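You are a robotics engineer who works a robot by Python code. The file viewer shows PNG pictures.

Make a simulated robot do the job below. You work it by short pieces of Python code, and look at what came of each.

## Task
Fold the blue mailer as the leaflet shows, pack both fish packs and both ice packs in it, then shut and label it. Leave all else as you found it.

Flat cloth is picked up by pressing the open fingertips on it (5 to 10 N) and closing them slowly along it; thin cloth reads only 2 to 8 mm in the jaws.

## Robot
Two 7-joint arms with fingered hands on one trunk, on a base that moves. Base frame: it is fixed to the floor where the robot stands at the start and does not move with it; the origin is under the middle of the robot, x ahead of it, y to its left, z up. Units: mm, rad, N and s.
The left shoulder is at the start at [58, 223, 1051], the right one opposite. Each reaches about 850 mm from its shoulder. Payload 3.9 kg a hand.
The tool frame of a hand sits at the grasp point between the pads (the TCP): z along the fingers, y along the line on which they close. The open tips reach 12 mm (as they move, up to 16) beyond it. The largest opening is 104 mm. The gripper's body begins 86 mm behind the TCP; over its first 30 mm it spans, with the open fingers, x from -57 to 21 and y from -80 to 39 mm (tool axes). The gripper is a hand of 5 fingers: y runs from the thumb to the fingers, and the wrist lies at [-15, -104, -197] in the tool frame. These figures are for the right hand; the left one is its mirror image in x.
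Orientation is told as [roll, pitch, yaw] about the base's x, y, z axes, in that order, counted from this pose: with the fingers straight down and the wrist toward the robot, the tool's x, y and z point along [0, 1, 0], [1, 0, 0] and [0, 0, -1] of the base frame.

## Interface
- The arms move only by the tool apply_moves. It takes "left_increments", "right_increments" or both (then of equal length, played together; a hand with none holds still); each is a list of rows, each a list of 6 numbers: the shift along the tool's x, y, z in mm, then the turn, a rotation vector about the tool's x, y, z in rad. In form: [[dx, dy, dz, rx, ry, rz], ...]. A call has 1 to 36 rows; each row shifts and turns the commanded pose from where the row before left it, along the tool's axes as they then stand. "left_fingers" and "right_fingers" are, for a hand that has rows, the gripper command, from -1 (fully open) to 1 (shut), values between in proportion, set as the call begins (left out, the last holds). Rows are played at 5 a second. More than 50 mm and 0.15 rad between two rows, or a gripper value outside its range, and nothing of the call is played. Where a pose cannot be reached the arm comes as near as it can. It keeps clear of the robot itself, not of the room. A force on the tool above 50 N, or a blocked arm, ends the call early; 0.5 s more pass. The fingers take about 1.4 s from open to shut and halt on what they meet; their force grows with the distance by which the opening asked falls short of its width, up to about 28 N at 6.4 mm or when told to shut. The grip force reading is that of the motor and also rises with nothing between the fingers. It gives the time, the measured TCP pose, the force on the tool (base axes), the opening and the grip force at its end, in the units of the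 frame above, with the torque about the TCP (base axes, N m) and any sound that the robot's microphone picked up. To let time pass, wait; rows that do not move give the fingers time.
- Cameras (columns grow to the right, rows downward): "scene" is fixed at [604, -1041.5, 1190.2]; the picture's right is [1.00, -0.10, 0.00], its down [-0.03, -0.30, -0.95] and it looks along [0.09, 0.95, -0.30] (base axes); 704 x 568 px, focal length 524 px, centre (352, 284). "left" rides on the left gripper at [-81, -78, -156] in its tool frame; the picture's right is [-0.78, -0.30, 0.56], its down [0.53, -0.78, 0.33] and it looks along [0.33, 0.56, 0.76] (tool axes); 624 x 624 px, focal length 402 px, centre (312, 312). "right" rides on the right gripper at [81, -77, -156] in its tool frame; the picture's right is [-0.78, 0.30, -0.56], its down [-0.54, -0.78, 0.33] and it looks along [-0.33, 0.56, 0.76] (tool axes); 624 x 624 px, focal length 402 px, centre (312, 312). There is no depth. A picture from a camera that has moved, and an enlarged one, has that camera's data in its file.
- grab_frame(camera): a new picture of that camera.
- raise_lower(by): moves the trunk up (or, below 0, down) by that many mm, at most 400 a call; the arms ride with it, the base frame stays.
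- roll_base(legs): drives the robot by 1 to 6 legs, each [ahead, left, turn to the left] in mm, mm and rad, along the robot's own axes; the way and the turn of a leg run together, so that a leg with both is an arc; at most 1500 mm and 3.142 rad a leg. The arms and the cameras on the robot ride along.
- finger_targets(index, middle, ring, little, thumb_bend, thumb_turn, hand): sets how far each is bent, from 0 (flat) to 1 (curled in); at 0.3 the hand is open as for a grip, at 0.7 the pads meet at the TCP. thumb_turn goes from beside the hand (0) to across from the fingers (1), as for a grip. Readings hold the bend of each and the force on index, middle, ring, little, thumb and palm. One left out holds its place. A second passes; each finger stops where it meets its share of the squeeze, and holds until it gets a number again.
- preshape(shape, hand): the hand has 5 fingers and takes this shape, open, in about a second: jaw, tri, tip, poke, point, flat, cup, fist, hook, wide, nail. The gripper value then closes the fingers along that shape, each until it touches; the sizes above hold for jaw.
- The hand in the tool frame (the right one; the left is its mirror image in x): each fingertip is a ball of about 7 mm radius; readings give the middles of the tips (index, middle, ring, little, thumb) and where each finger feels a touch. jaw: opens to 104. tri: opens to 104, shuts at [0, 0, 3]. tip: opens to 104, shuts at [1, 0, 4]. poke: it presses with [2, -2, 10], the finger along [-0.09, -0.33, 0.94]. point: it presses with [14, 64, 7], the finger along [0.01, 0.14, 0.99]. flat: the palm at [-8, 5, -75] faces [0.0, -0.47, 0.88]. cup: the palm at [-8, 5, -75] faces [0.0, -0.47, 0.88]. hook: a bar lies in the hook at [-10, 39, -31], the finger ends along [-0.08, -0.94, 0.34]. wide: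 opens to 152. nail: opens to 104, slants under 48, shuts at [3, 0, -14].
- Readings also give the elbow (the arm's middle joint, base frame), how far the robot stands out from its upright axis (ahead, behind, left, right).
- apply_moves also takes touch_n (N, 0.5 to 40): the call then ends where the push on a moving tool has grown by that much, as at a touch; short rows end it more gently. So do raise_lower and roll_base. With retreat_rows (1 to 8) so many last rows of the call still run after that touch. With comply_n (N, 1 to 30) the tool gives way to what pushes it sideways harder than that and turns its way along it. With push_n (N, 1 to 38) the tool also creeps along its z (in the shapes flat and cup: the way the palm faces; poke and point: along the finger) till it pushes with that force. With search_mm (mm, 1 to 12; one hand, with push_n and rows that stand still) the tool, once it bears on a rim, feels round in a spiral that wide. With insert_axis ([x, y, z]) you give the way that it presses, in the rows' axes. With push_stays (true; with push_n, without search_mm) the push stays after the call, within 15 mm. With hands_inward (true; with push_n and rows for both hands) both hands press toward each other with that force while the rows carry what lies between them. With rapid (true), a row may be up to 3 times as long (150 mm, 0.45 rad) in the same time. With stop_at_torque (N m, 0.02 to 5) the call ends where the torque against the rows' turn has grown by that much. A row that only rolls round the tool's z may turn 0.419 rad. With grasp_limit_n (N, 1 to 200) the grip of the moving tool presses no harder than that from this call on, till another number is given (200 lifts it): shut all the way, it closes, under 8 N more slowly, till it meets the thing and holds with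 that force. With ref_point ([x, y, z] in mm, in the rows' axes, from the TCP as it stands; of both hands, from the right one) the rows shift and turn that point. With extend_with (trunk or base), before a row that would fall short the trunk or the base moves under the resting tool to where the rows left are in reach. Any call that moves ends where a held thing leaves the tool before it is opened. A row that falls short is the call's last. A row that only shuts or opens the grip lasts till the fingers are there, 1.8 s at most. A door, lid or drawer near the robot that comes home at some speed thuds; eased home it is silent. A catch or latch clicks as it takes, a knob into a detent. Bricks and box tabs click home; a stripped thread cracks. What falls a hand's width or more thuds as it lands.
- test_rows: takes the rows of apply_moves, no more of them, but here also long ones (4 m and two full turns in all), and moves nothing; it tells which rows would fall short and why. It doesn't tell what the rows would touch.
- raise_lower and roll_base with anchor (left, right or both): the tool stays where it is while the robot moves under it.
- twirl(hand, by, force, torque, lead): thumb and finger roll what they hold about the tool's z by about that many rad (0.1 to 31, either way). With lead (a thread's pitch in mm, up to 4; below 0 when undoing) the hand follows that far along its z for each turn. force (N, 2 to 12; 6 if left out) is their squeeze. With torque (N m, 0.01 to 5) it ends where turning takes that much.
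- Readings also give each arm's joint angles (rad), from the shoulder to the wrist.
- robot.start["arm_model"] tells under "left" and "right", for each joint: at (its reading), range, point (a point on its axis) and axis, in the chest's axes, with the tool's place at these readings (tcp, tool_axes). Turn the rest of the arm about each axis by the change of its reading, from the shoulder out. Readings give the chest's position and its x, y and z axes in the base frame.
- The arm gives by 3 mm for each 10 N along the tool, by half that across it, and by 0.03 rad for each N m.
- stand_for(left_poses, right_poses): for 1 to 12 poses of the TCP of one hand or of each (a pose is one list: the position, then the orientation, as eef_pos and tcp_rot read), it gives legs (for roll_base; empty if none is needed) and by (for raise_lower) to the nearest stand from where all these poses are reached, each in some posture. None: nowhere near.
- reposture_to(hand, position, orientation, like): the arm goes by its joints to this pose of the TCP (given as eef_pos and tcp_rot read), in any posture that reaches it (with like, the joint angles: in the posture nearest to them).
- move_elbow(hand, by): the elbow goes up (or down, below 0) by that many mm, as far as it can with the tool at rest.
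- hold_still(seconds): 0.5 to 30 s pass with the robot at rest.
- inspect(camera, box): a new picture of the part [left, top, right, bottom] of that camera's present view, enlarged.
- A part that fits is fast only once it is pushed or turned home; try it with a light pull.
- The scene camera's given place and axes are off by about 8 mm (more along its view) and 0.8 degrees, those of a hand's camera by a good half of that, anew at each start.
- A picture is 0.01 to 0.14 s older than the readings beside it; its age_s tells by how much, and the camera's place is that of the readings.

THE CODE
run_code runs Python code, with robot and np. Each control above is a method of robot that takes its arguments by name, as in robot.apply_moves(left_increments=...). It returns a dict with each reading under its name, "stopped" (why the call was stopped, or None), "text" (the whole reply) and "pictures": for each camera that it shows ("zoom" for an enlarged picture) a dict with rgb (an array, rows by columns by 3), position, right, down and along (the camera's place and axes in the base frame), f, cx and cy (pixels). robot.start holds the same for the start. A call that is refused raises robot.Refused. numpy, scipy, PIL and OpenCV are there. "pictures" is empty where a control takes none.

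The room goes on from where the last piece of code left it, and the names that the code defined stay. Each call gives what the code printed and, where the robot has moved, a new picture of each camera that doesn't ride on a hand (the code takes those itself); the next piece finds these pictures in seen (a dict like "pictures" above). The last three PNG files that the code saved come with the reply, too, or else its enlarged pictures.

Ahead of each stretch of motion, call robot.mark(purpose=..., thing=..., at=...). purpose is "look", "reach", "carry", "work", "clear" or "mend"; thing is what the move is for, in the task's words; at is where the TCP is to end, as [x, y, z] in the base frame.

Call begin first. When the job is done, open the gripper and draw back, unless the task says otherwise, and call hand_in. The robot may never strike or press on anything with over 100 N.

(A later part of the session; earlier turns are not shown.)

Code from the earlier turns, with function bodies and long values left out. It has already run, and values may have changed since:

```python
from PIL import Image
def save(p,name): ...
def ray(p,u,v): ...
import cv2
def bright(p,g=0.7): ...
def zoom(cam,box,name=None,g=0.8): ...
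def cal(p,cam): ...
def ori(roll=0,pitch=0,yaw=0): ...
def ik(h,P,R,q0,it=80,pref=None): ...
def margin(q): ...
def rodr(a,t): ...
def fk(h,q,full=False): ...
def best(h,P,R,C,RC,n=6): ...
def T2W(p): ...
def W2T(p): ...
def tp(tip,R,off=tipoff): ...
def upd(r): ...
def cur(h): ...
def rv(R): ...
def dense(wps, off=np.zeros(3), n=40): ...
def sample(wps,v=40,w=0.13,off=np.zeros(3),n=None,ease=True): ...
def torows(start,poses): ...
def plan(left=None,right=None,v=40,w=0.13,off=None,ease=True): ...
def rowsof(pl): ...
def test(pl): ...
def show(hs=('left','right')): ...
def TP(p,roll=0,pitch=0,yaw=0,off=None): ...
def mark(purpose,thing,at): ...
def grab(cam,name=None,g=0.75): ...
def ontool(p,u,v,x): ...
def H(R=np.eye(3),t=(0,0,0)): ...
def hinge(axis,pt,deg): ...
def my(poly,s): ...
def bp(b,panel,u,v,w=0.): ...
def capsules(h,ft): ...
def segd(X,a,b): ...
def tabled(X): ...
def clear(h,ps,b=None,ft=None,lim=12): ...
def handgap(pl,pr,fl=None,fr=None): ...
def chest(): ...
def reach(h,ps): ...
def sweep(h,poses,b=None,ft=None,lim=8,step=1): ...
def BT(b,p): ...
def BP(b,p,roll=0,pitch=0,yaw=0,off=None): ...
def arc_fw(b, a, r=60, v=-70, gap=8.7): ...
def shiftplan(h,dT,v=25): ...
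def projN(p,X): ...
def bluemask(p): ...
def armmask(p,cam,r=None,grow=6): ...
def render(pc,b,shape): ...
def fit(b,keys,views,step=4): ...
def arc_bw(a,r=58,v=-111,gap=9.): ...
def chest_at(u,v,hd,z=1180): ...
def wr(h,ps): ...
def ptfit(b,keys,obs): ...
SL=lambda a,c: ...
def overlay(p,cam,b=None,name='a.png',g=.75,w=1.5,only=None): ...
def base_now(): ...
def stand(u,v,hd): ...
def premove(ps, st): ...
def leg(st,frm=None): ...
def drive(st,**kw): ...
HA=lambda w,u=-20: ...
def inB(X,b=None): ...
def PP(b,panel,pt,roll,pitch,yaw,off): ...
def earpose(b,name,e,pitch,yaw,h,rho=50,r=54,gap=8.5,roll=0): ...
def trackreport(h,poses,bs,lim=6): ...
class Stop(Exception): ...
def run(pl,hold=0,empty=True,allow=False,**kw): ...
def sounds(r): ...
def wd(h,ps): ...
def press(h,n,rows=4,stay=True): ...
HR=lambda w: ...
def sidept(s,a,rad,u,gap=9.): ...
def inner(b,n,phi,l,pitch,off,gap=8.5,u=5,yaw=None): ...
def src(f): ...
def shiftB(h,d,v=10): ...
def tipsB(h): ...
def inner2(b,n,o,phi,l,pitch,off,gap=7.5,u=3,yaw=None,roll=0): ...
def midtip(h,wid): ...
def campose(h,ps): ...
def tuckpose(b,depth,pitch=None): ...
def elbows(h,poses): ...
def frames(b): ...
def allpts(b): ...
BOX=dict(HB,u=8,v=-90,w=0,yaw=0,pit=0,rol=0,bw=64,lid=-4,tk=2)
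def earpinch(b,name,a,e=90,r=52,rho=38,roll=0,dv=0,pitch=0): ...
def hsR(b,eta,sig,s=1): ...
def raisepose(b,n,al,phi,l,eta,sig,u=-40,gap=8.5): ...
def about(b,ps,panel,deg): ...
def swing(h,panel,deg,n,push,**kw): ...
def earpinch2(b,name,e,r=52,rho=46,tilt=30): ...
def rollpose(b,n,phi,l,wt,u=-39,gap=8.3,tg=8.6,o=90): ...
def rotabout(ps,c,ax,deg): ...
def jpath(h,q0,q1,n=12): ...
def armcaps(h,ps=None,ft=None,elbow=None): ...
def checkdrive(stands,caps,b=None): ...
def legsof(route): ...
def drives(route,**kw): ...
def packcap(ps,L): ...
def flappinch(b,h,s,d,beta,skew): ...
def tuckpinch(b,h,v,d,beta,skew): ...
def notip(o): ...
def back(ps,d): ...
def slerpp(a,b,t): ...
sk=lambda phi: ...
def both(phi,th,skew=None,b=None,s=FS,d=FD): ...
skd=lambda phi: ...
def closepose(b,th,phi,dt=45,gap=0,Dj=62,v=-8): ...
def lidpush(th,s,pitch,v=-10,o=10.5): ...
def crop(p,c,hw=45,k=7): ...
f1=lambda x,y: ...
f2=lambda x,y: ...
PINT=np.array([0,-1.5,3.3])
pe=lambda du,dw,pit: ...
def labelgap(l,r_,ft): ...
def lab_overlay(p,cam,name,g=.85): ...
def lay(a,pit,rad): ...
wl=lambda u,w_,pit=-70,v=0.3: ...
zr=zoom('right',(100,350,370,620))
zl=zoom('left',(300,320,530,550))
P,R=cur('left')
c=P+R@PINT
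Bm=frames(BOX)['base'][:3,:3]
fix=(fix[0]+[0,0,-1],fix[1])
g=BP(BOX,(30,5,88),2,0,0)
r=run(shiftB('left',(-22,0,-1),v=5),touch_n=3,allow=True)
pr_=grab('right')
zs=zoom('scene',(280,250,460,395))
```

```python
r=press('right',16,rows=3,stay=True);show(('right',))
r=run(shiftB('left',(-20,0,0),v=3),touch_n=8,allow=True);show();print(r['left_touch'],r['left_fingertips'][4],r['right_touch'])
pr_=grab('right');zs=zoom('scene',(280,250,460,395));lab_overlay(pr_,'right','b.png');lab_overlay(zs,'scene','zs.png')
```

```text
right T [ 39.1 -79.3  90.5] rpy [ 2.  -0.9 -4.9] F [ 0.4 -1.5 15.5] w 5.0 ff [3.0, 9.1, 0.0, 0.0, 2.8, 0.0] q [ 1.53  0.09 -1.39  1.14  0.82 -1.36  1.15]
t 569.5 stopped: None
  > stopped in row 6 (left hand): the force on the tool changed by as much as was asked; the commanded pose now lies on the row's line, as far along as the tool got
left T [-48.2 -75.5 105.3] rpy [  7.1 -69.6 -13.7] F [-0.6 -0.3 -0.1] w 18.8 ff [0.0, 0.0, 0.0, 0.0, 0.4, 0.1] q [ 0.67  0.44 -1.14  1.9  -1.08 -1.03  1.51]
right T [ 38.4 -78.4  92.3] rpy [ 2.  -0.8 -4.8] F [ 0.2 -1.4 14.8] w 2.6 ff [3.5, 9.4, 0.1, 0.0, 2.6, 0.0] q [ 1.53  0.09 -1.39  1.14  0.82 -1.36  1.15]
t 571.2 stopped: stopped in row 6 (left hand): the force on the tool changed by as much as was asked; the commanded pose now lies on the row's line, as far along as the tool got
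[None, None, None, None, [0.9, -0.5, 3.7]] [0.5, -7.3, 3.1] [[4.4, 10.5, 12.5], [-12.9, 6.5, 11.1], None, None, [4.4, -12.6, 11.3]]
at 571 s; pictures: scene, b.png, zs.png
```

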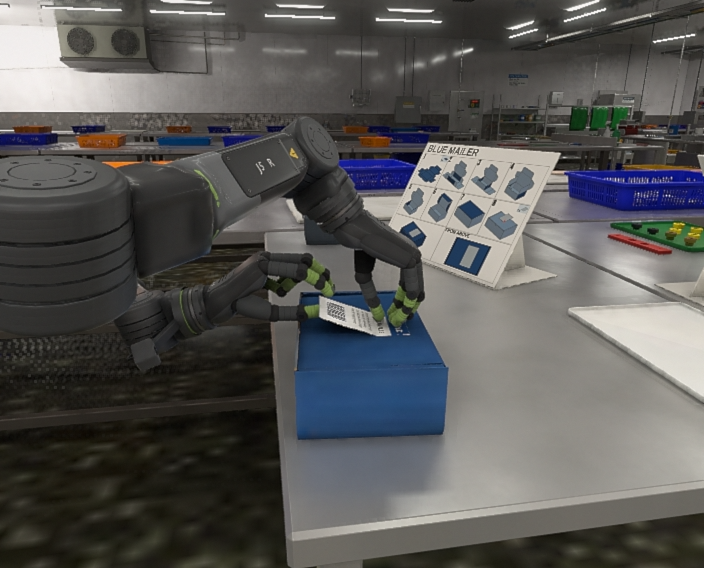

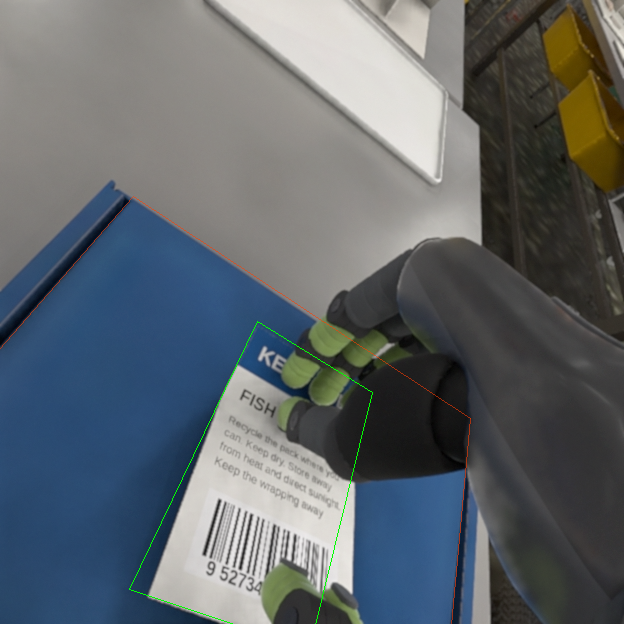

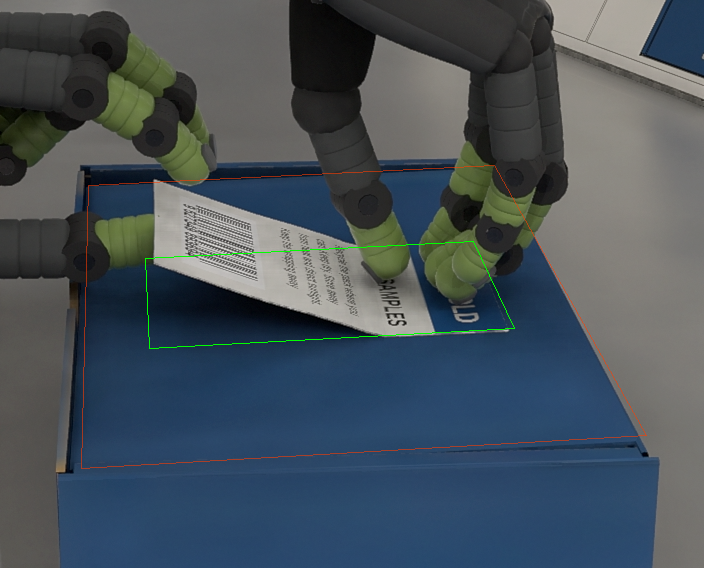

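```python
r=run(shiftB('left',(-18,0,0),v=3),touch_n=11,allow=True);show();print(r['left_touch'],r['left_fingertips'][4],r['right_touch'])
pr_=grab('right');zs=zoom('scene',(280,250,460,395));lab_overlay(pr_,'right','b.png');lab_overlay(zs,'scene','zs.png')
```

```text
left T [-65.2 -73.4 105.3] rpy [  7.  -69.6 -13.7] F [ 0.4  0.7 -0.2] w 20.0 ff [0.0, 0.0, 0.0, 0.2, 0.0, 0.0] q [ 0.64  0.46 -1.14  1.96 -1.09 -1.05  1.48]
right T [ 38.2 -78.4  92. ] rpy [ 2.2 -0.8 -4.7] F [-0.3 -0.7 16.4] w 4.3 ff [5.3, 5.0, 0.0, 0.0, 6.6, 0.0] q [ 1.53  0.09 -1.38  1.14  0.82 -1.36  1.15]
t 574.1 stopped: None
Traceback (most recent call last):
  File "code269", line 1, in <module>
    r=run(shiftB('left',(-18,0,0),v=3),touch_n=11,allow=True);show();print(r['left_touch'],r['left_fingertips'][4],r['right_touch'])
                                                                           ~^^^^^^^^^^^^^^
KeyError: 'left_touch'
at 574 s; pictures: scene
```

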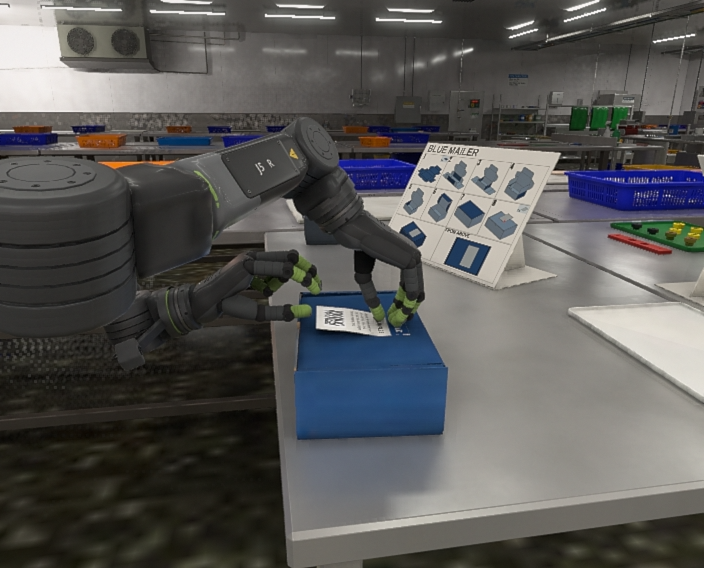

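```python
pr_=grab('right');zs=zoom('scene',(280,250,460,395));lab_overlay(pr_,'right','b.png');lab_overlay(zs,'scene','zs.png')
zl=zoom('left',(300,320,560,580));save(bright(zl,.7),'zl.png');print(tipsB('right'),tipsB('left'))
```

```text
[[42.3, 10.5, 88.4], [40.0, -6.7, 88.8], [41.9, -22.8, 91.6], [42.8, -39.1, 103.0], [23.0, 4.8, 88.8]] [[-58.6, -7.4, 130.8], [-57.8, 10.4, 131.0], [-132.8, 27.5, 125.1], [-138.4, 38.4, 127.3], [-71.9, 1.0, 97.6]]
at 574 s; pictures: b.png, zs.png, zl.png
```

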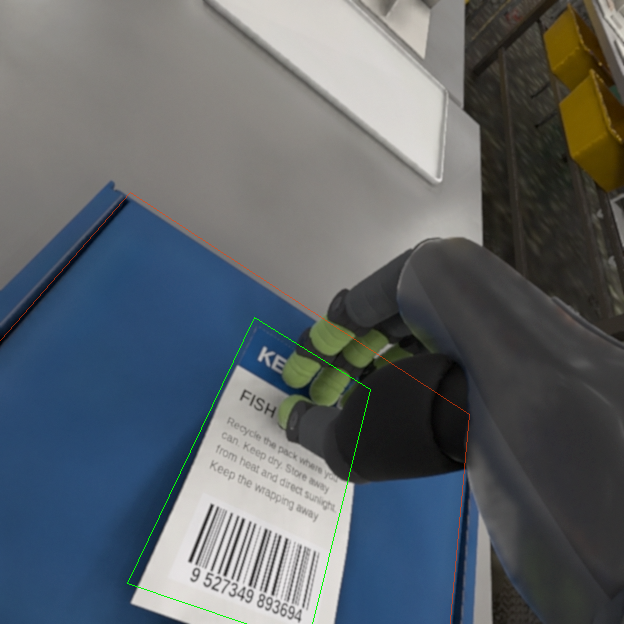

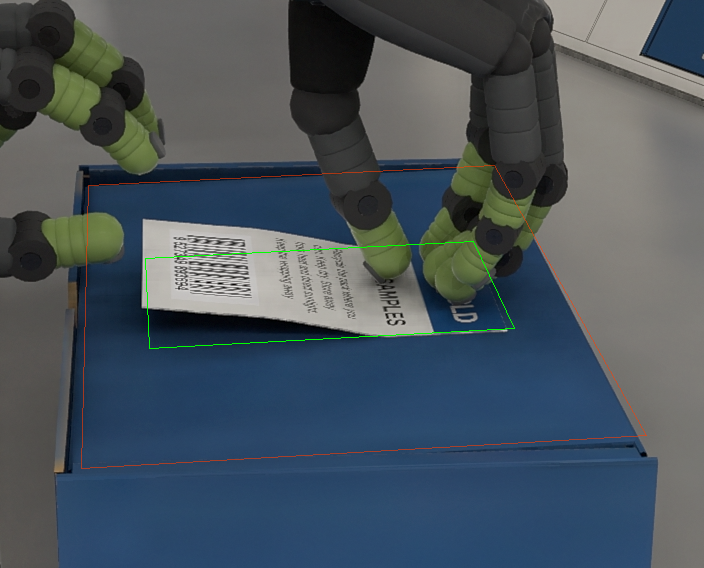

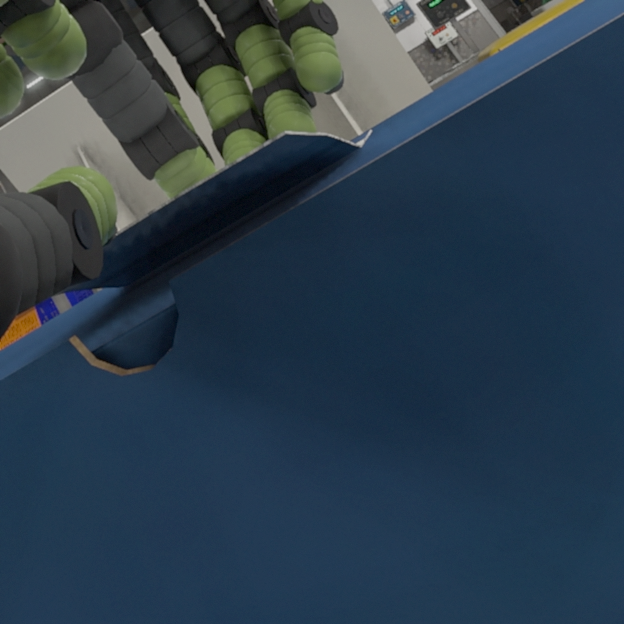

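```python
BOX.update(u=4.0,fw=88.5)
LN=TP((-80,205,175),0,-58,0)
P,R=cur('left')
pL=plan(left=[(T2W(W2T(P)+[-22,10,28]),R),(T2W([-95,40,165]),slerpp((P,R),LN,.5)[1]),LN],v=36,w=.12)
sweep('left',pL['left'],lim=12);test(pL);print(min(handgap(a,cur('right')) for a in pL['left']))
mark('clear','label',LN[0])
r=run(pL);
def dab(u,v,n=15,lift=17):
    P,R=cur('right');t=inB(P);g=BP(BOX,(u,v,87),2,0,0);mark('work','label',g[0])
    r=run(plan(right=[BP(BOX,(t[0],t[1],t[2]+lift*.7),2,0,0),BP(BOX,((t[0]+u)/2,(t[1]+v)/2,t[2]+lift+2),2,0,0),BP(BOX,(u,v,t[2]+lift*.75),2,0,0),BP(BOX,(u,v,97),2,0,0)],v=13))
    r=run(plan(right=[g],v=4,ease=False),touch_n=5,allow=True)
    r=press('right',n,rows=3,stay=False);show(('right',));print(tipsB('right'))
dab(2,5)
zs=zoom('scene',(280,250,460,395));lab_overlay(zs,'scene','zs.png');pr_=grab('right');lab_overlay(pr_,'right','b.png')
```

```text
clearance left {}
TEST 10 every row is in reach
left fingertips at the last pose, as now bent (base frame): [[594.0, -141.0, 1050.0], [592.0, -124.0, 1050.0], [515.0, -116.0, 1060.0], [510.0, -105.0, 1062.0], [573.0, -137.0, 1021.0]]
(40.1, 'middle1', 'wrist')
  > stopped in row 2 (right hand): the force on the tool changed by as much as was asked; the commanded pose now lies on the row's line, as far along as the tool got
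right T [  6.5 -72.6  91.5] rpy [ 1.9 -0.1 -4.9] F [ 1.5 -2.6 13.4] w 3.1 ff [9.0, 2.4, 0.1, 0.1, 2.4, 0.1] q [ 1.51  0.13 -1.37  1.29  0.8  -1.45  1.23]
t 581.0 stopped: None
[[10.8, 13.7, 87.0], [10.9, -4.0, 87.0], [11.6, -19.5, 91.1], [12.6, -35.8, 102.5], [-8.6, 7.2, 88.3]]
at 581 s; pictures: scene, zs.png, b.png
```

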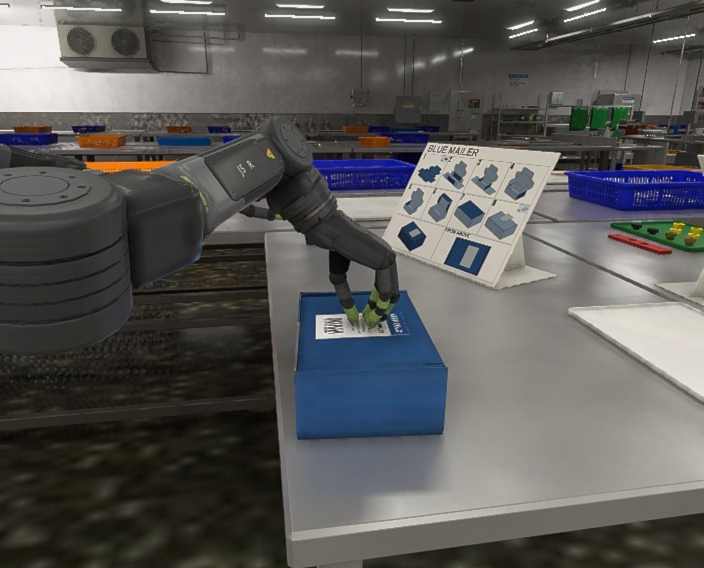

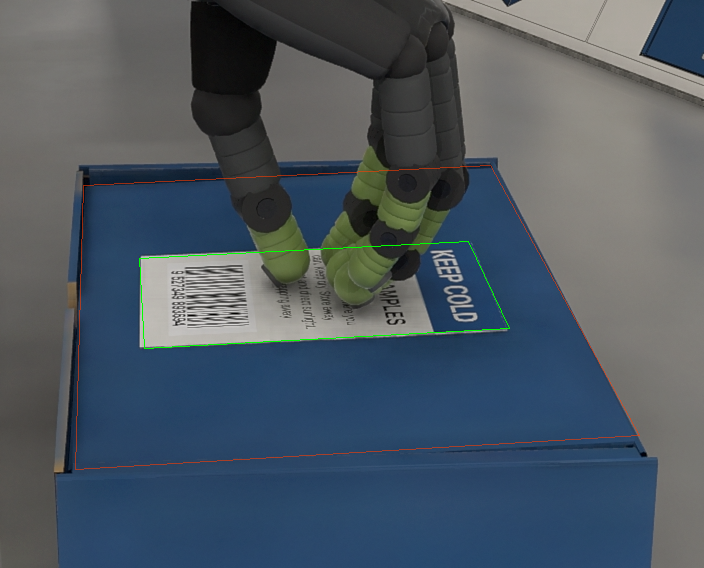

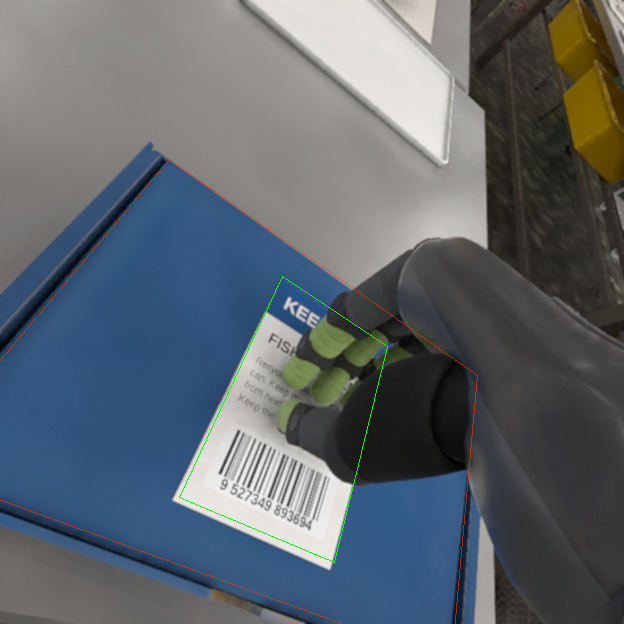

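```python
dab(-37,3,lift=12)
zs=zoom('scene',(280,250,460,395));lab_overlay(zs,'scene','zs.png');pr_=grab('right','r.png')
```

```text
right T [-32.8 -73.6  89.7] rpy [ 2.2 -0.2 -4.5] F [ 0.4 -1.3 14.4] w 4.0 ff [5.3, 6.0, 0.0, 0.1, 3.1, 0.0] q [ 1.48  0.18 -1.37  1.48  0.78 -1.53  1.32]
t 584.5 stopped: None
[[-29.2, 9.3, 87.0], [-28.7, -8.7, 86.0], [-27.3, -23.6, 89.2], [-26.2, -39.9, 100.6], [-44.4, 3.1, 86.9]]
at 585 s; pictures: scene, zs.png, r.png
```

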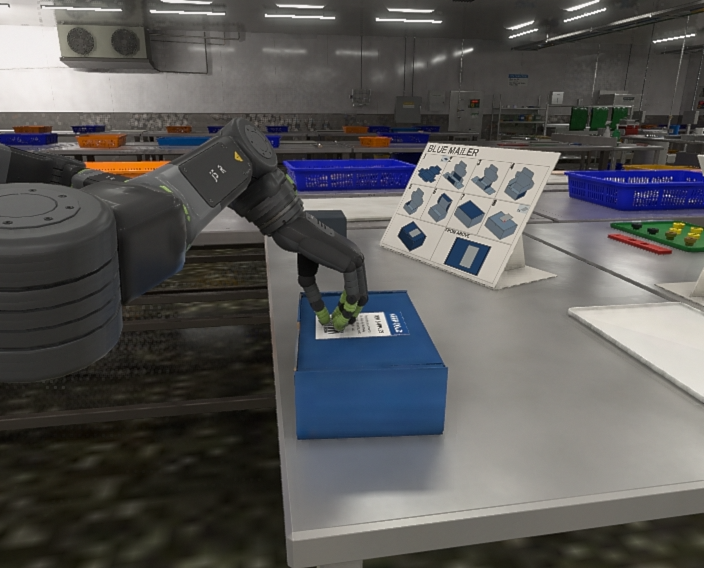

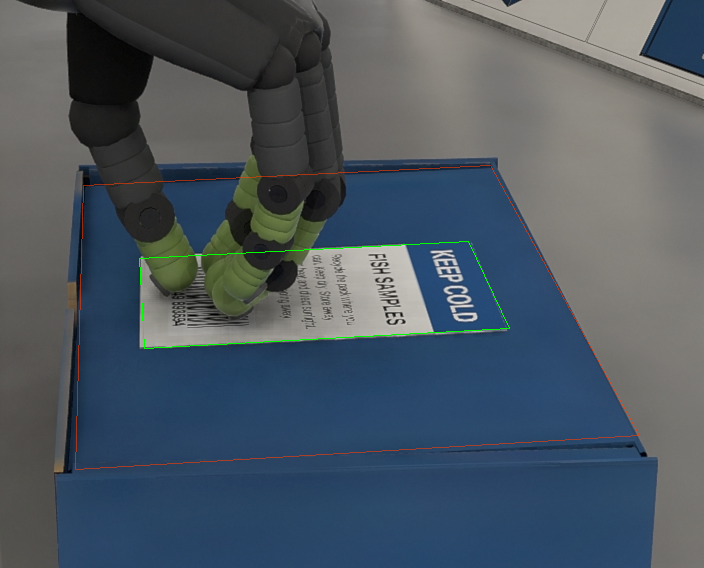

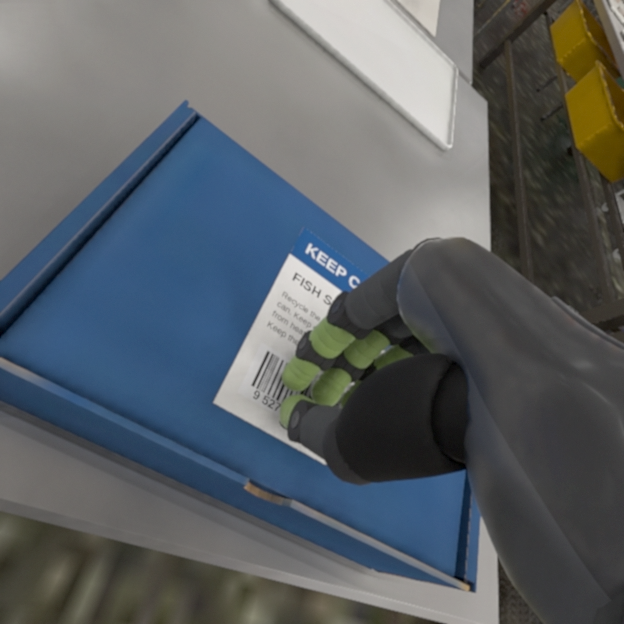

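```python
def stroke(pts,n=4,v=9):
    P,R=cur('right');w_=inB(P)[2];poses=sample([cur('right')]+[(T2W(BT(BOX,(u,v_,w_))),R) for u,v_ in pts],v=v)
    mark('work','label',poses[-1][0]);ax=[float(x) for x in R.T@np.array([0,0,-1.])]
    r=upd(robot.apply_moves(right_increments=[[0]*6]+torows(cur('right'),poses),push_n=n,insert_axis=ax));sounds(r);show(('right',));print(tipsB('right'));return r
P,R=cur('right');r=upd(robot.apply_moves(right_increments=[[0]*6]*2,push_n=4,insert_axis=[float(x) for x in R.T@np.array([0,0,-1.])]));show(('right',))
r=stroke([(-38,18),(-25,24),(10,24),(40,24)])
zs=zoom('scene',(280,250,460,395));lab_overlay(zs,'scene','zs.png');pr_=grab('right');lab_overlay(pr_,'right','b.png')
```

```text
right T [-34.2 -73.6  90.1] rpy [ 1.9 -0.2 -4.6] F [-1.4 -1.8  7.9] w 1.8 ff [2.4, 4.8, 0.0, 0.1, 0.1, 0.0] q [ 1.48  0.18 -1.36  1.48  0.78 -1.54  1.32]
t 585.5 stopped: None
right T [ 45.4 -57.1  92. ] rpy [ 2.  -0.1 -4.3] F [-1.4  0.9  4.4] w 4.8 ff [1.3, 3.8, 0.0, 0.0, 0.1, 0.0] q [ 1.52  0.01 -1.33  1.02  0.79 -1.36  1.09]
t 588.6 stopped: None
[[48.9, 32.4, 87.6], [47.9, 15.5, 87.5], [49.4, -0.7, 91.6], [50.5, -17.0, 103.0], [29.7, 26.5, 88.9]]
at 589 s; pictures: scene, zs.png, b.png
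```

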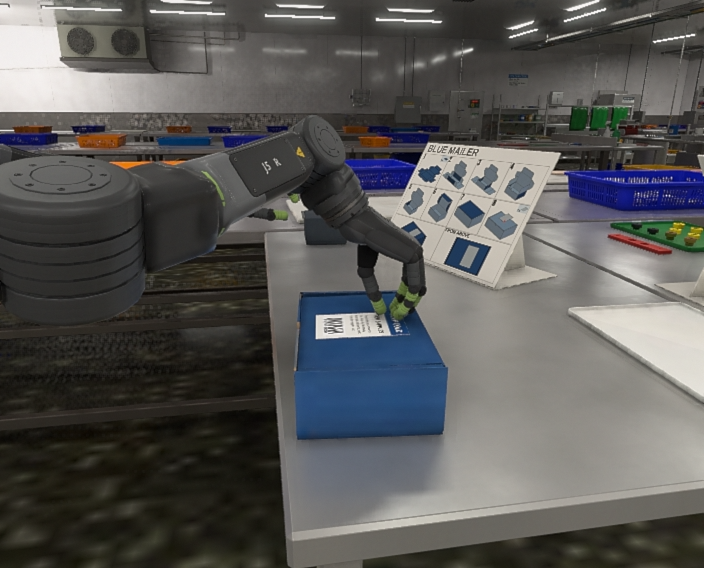

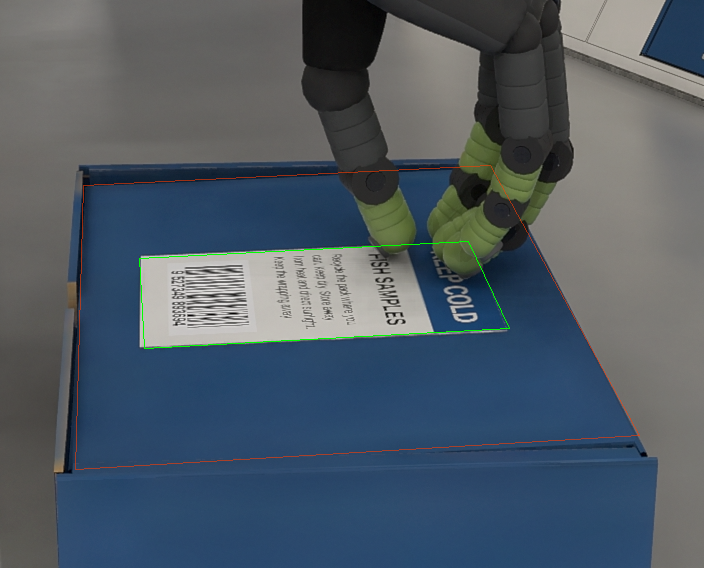

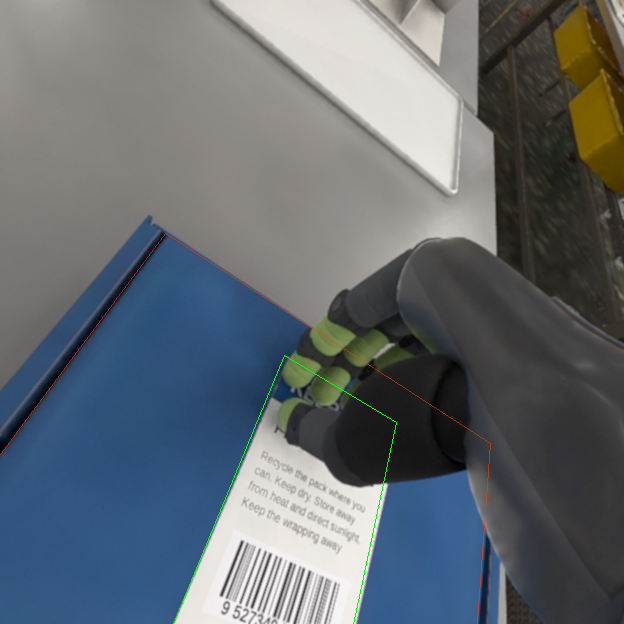

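```python
r=stroke([(41,5),(38,-15),(25,-19),(-15,-19),(-52,-19)])
P,R=cur('right');RN=TP((-90,-330,200),0,-25,15)
pl=plan(right=[(P+[0,0,25],R),(T2W([-65,-190,175]),slerpp((P,R),RN,.45)[1]),RN],left=[cur('left')],v=32,w=.12);test(pl)
mark('clear','label',RN[0])
# rise first with the fingers still shut, then open on the way
r=run(dict(right=pl['right'][:2]))
r=run(dict(right=pl['right'][2:],left=pl['left'][2:]),right_fingers=-1.0,left_fingers=-1.0);show()
ps_=grab('scene');zs=zoom('scene',(280,275,470,450));save(bright(zs,.8),'zs.png');pr_=grab('right','r.png')
```

```text
right T [-48.2 -95.5  89.6] rpy [ 2.1 -0.1 -4.6] F [1.2 0.9 3.7] w 4.0 ff [2.8, 0.1, 0.0, 0.0, 0.0, 0.0] q [ 1.43  0.25 -1.3   1.6   0.75 -1.6   1.31]
t 592.6 stopped: None
[[-41.8, -14.0, 85.9], [-42.3, -30.5, 85.1], [-40.9, -46.7, 89.1], [-39.9, -63.1, 100.5], [-60.4, -19.3, 86.5]]
TEST 11 every row is in reach
left fingertips at the last pose, as now bent (base frame): [[596.0, -142.0, 1051.0], [594.0, -125.0, 1051.0], [517.0, -117.0, 1061.0], [511.0, -106.0, 1063.0], [575.0, -137.0, 1023.0]]
right fingertips at the last pose, as now bent (base frame): [[614.0, -662.0, 1053.0], [619.0, -678.0, 1053.0], [624.0, -693.0, 1057.0], [625.0, -710.0, 1068.0], [599.0, -673.0, 1046.0]]
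left T [-76.8 203.8 176.2] rpy [ -0.2 -58.1  -0. ] F [-0.3  0.  -1.2] w 102.7 ff [0.0, 0.0, 0.1, 0.0, 0.1, 0.1] q [ 0.54  1.33 -0.74  2.28 -0.49 -0.87  1.71]
right T [ -89.1 -332.4  199.7] rpy [  0.3 -24.6  14.7] F [ 0.2 -0.6 -0.3] w 95.5 ff [0.0, 0.0, 0.0, 0.2, 0.0, 0.1] q [ 1.33  1.18 -1.04  2.19  0.87 -1.03  0.84]
t 596.6 stopped: None
at 597 s; pictures: scene, zs.png, r.png
```

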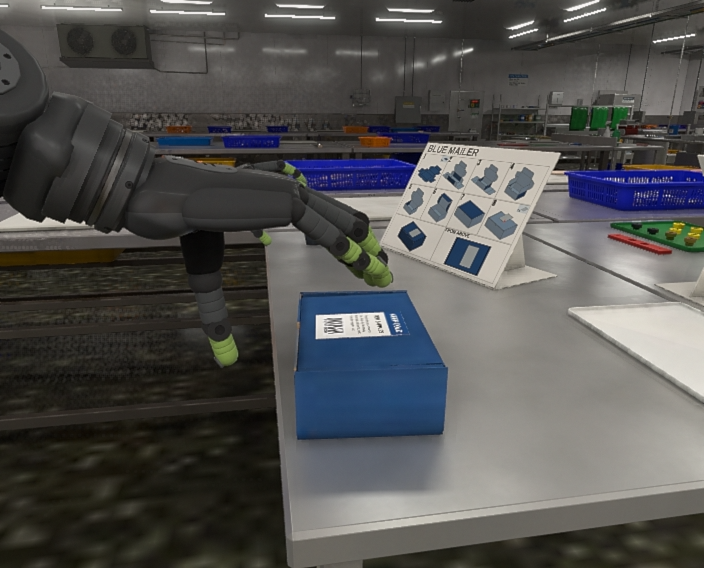

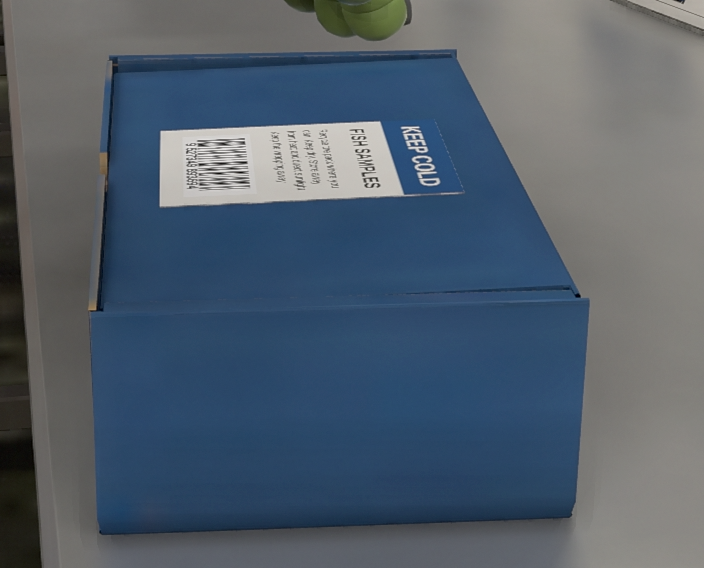

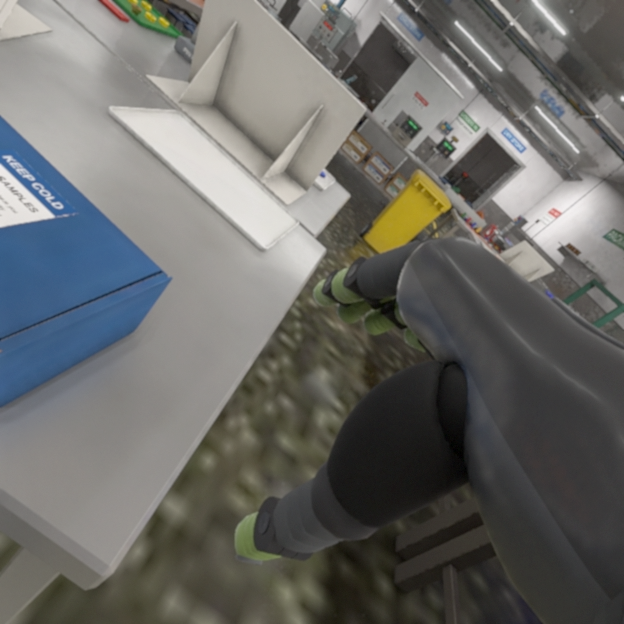

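```python
r=upd(robot.hold_still(seconds=6));sounds(r)
z2=zoom('scene',(280,275,470,450));zc=cal(z2,'scene')
d=np.abs(z2['rgb'].astype(float)/z2['rgb'].mean()-zs['rgb'].astype(float)/zs['rgb'].mean()).mean(2);print('changed px',int((cv2.blur(d,(5,5))>0.25).sum()))
obs=[(z2,'scene','oR',(-81,-127.5,-1.5),(100,534)),(z2,'scene','oR',(81,-127.5,-1.5),(573,517)),(z2,'scene','oR',(81,-209,-1.5),(590,298)),(z2,'scene','oL',(81,209,-1.5),(457,49)),(z2,'scene','oL',(-81,209,-1.5),(109,55)),(z2,'scene','lid',(317,116,-1.5),(116,72)),(z2,'scene','fw',(-160.5,-124,0),(93,309))]
B2=ptfit(BOX,['u','v','yaw','lid','fw'],obs)
A=frames(B2)['lid'];Ai=np.linalg.inv(A);C=[]
for px in ((160,131),(160,207),(465,193),(425,120)):
    o,dv=ray(zc,*px);o2=(Ai@np.r_[o,1])[:3];d2=Ai[:3,:3]@dv;q=o2+d2*(-1.9-o2[2])/d2[2];C.append([q[0]-239,q[1]])
C=np.array(C);print(C.round(1),'centre off lid centre',C.mean(0).round(1),'angle',np.rad2deg(np.arctan2(*((C[0]+C[1]-C[2]-C[3])[::-1]))).round(1))
s0=robot.start['pictures']['scene']['rgb'];s1=grab('scene')['rgb']
Image.fromarray(np.concatenate([cv2.resize(x[130:440,240:704],None,fx=1.6,fy=1.6) for x in (s0,s1)],0)).save('cmp.png')
save(bright(z2,.8),'zs.png');print(clear('right',cur('right'),B2,lim=120),clear('left',cur('left'),B2,lim=120))
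```

```text
changed px 0
ptfit {'u': 6.0, 'v': -78.9, 'yaw': -5.2, 'lid': 91.8, 'fw': 89.4} [-1. -1.  2. -2. -0.  2. -3. -0. -0.  0.  4. -0.  0.  1.]
[[ 60.1  38.5]
 [ 60.7 -39. ]
 [-53.5 -41. ]
 [-50.5  35.8]] centre off lid centre [ 4.2 -1.4] angle 1.2
{} {}
at 606 s; pictures: scene, cmp.png, zs.png
```

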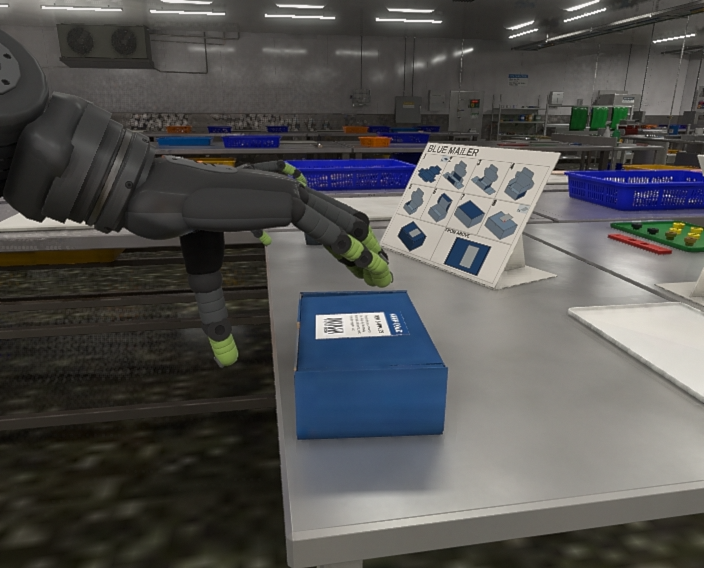

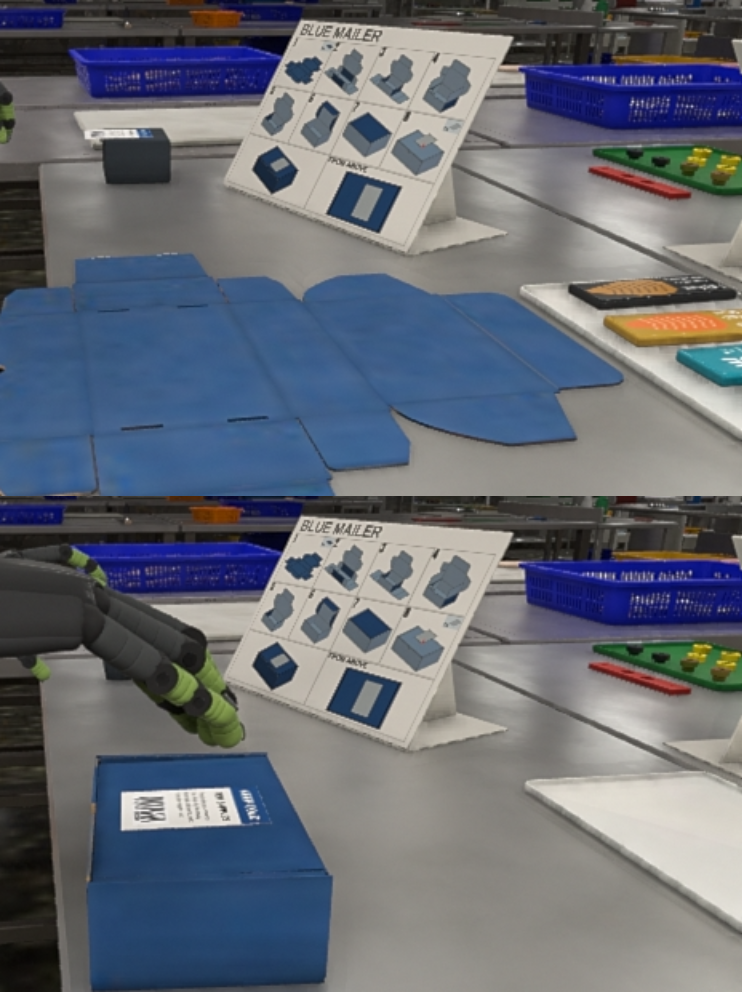

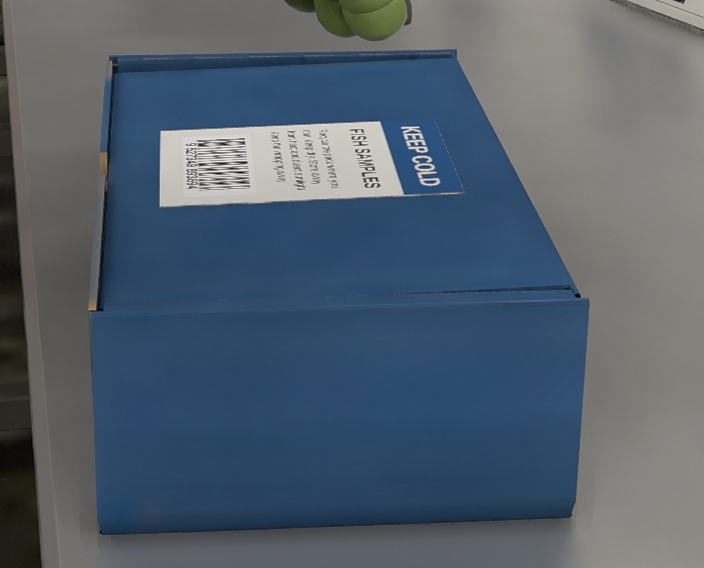

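Request:
hand_in()

```text
Handed in.
```

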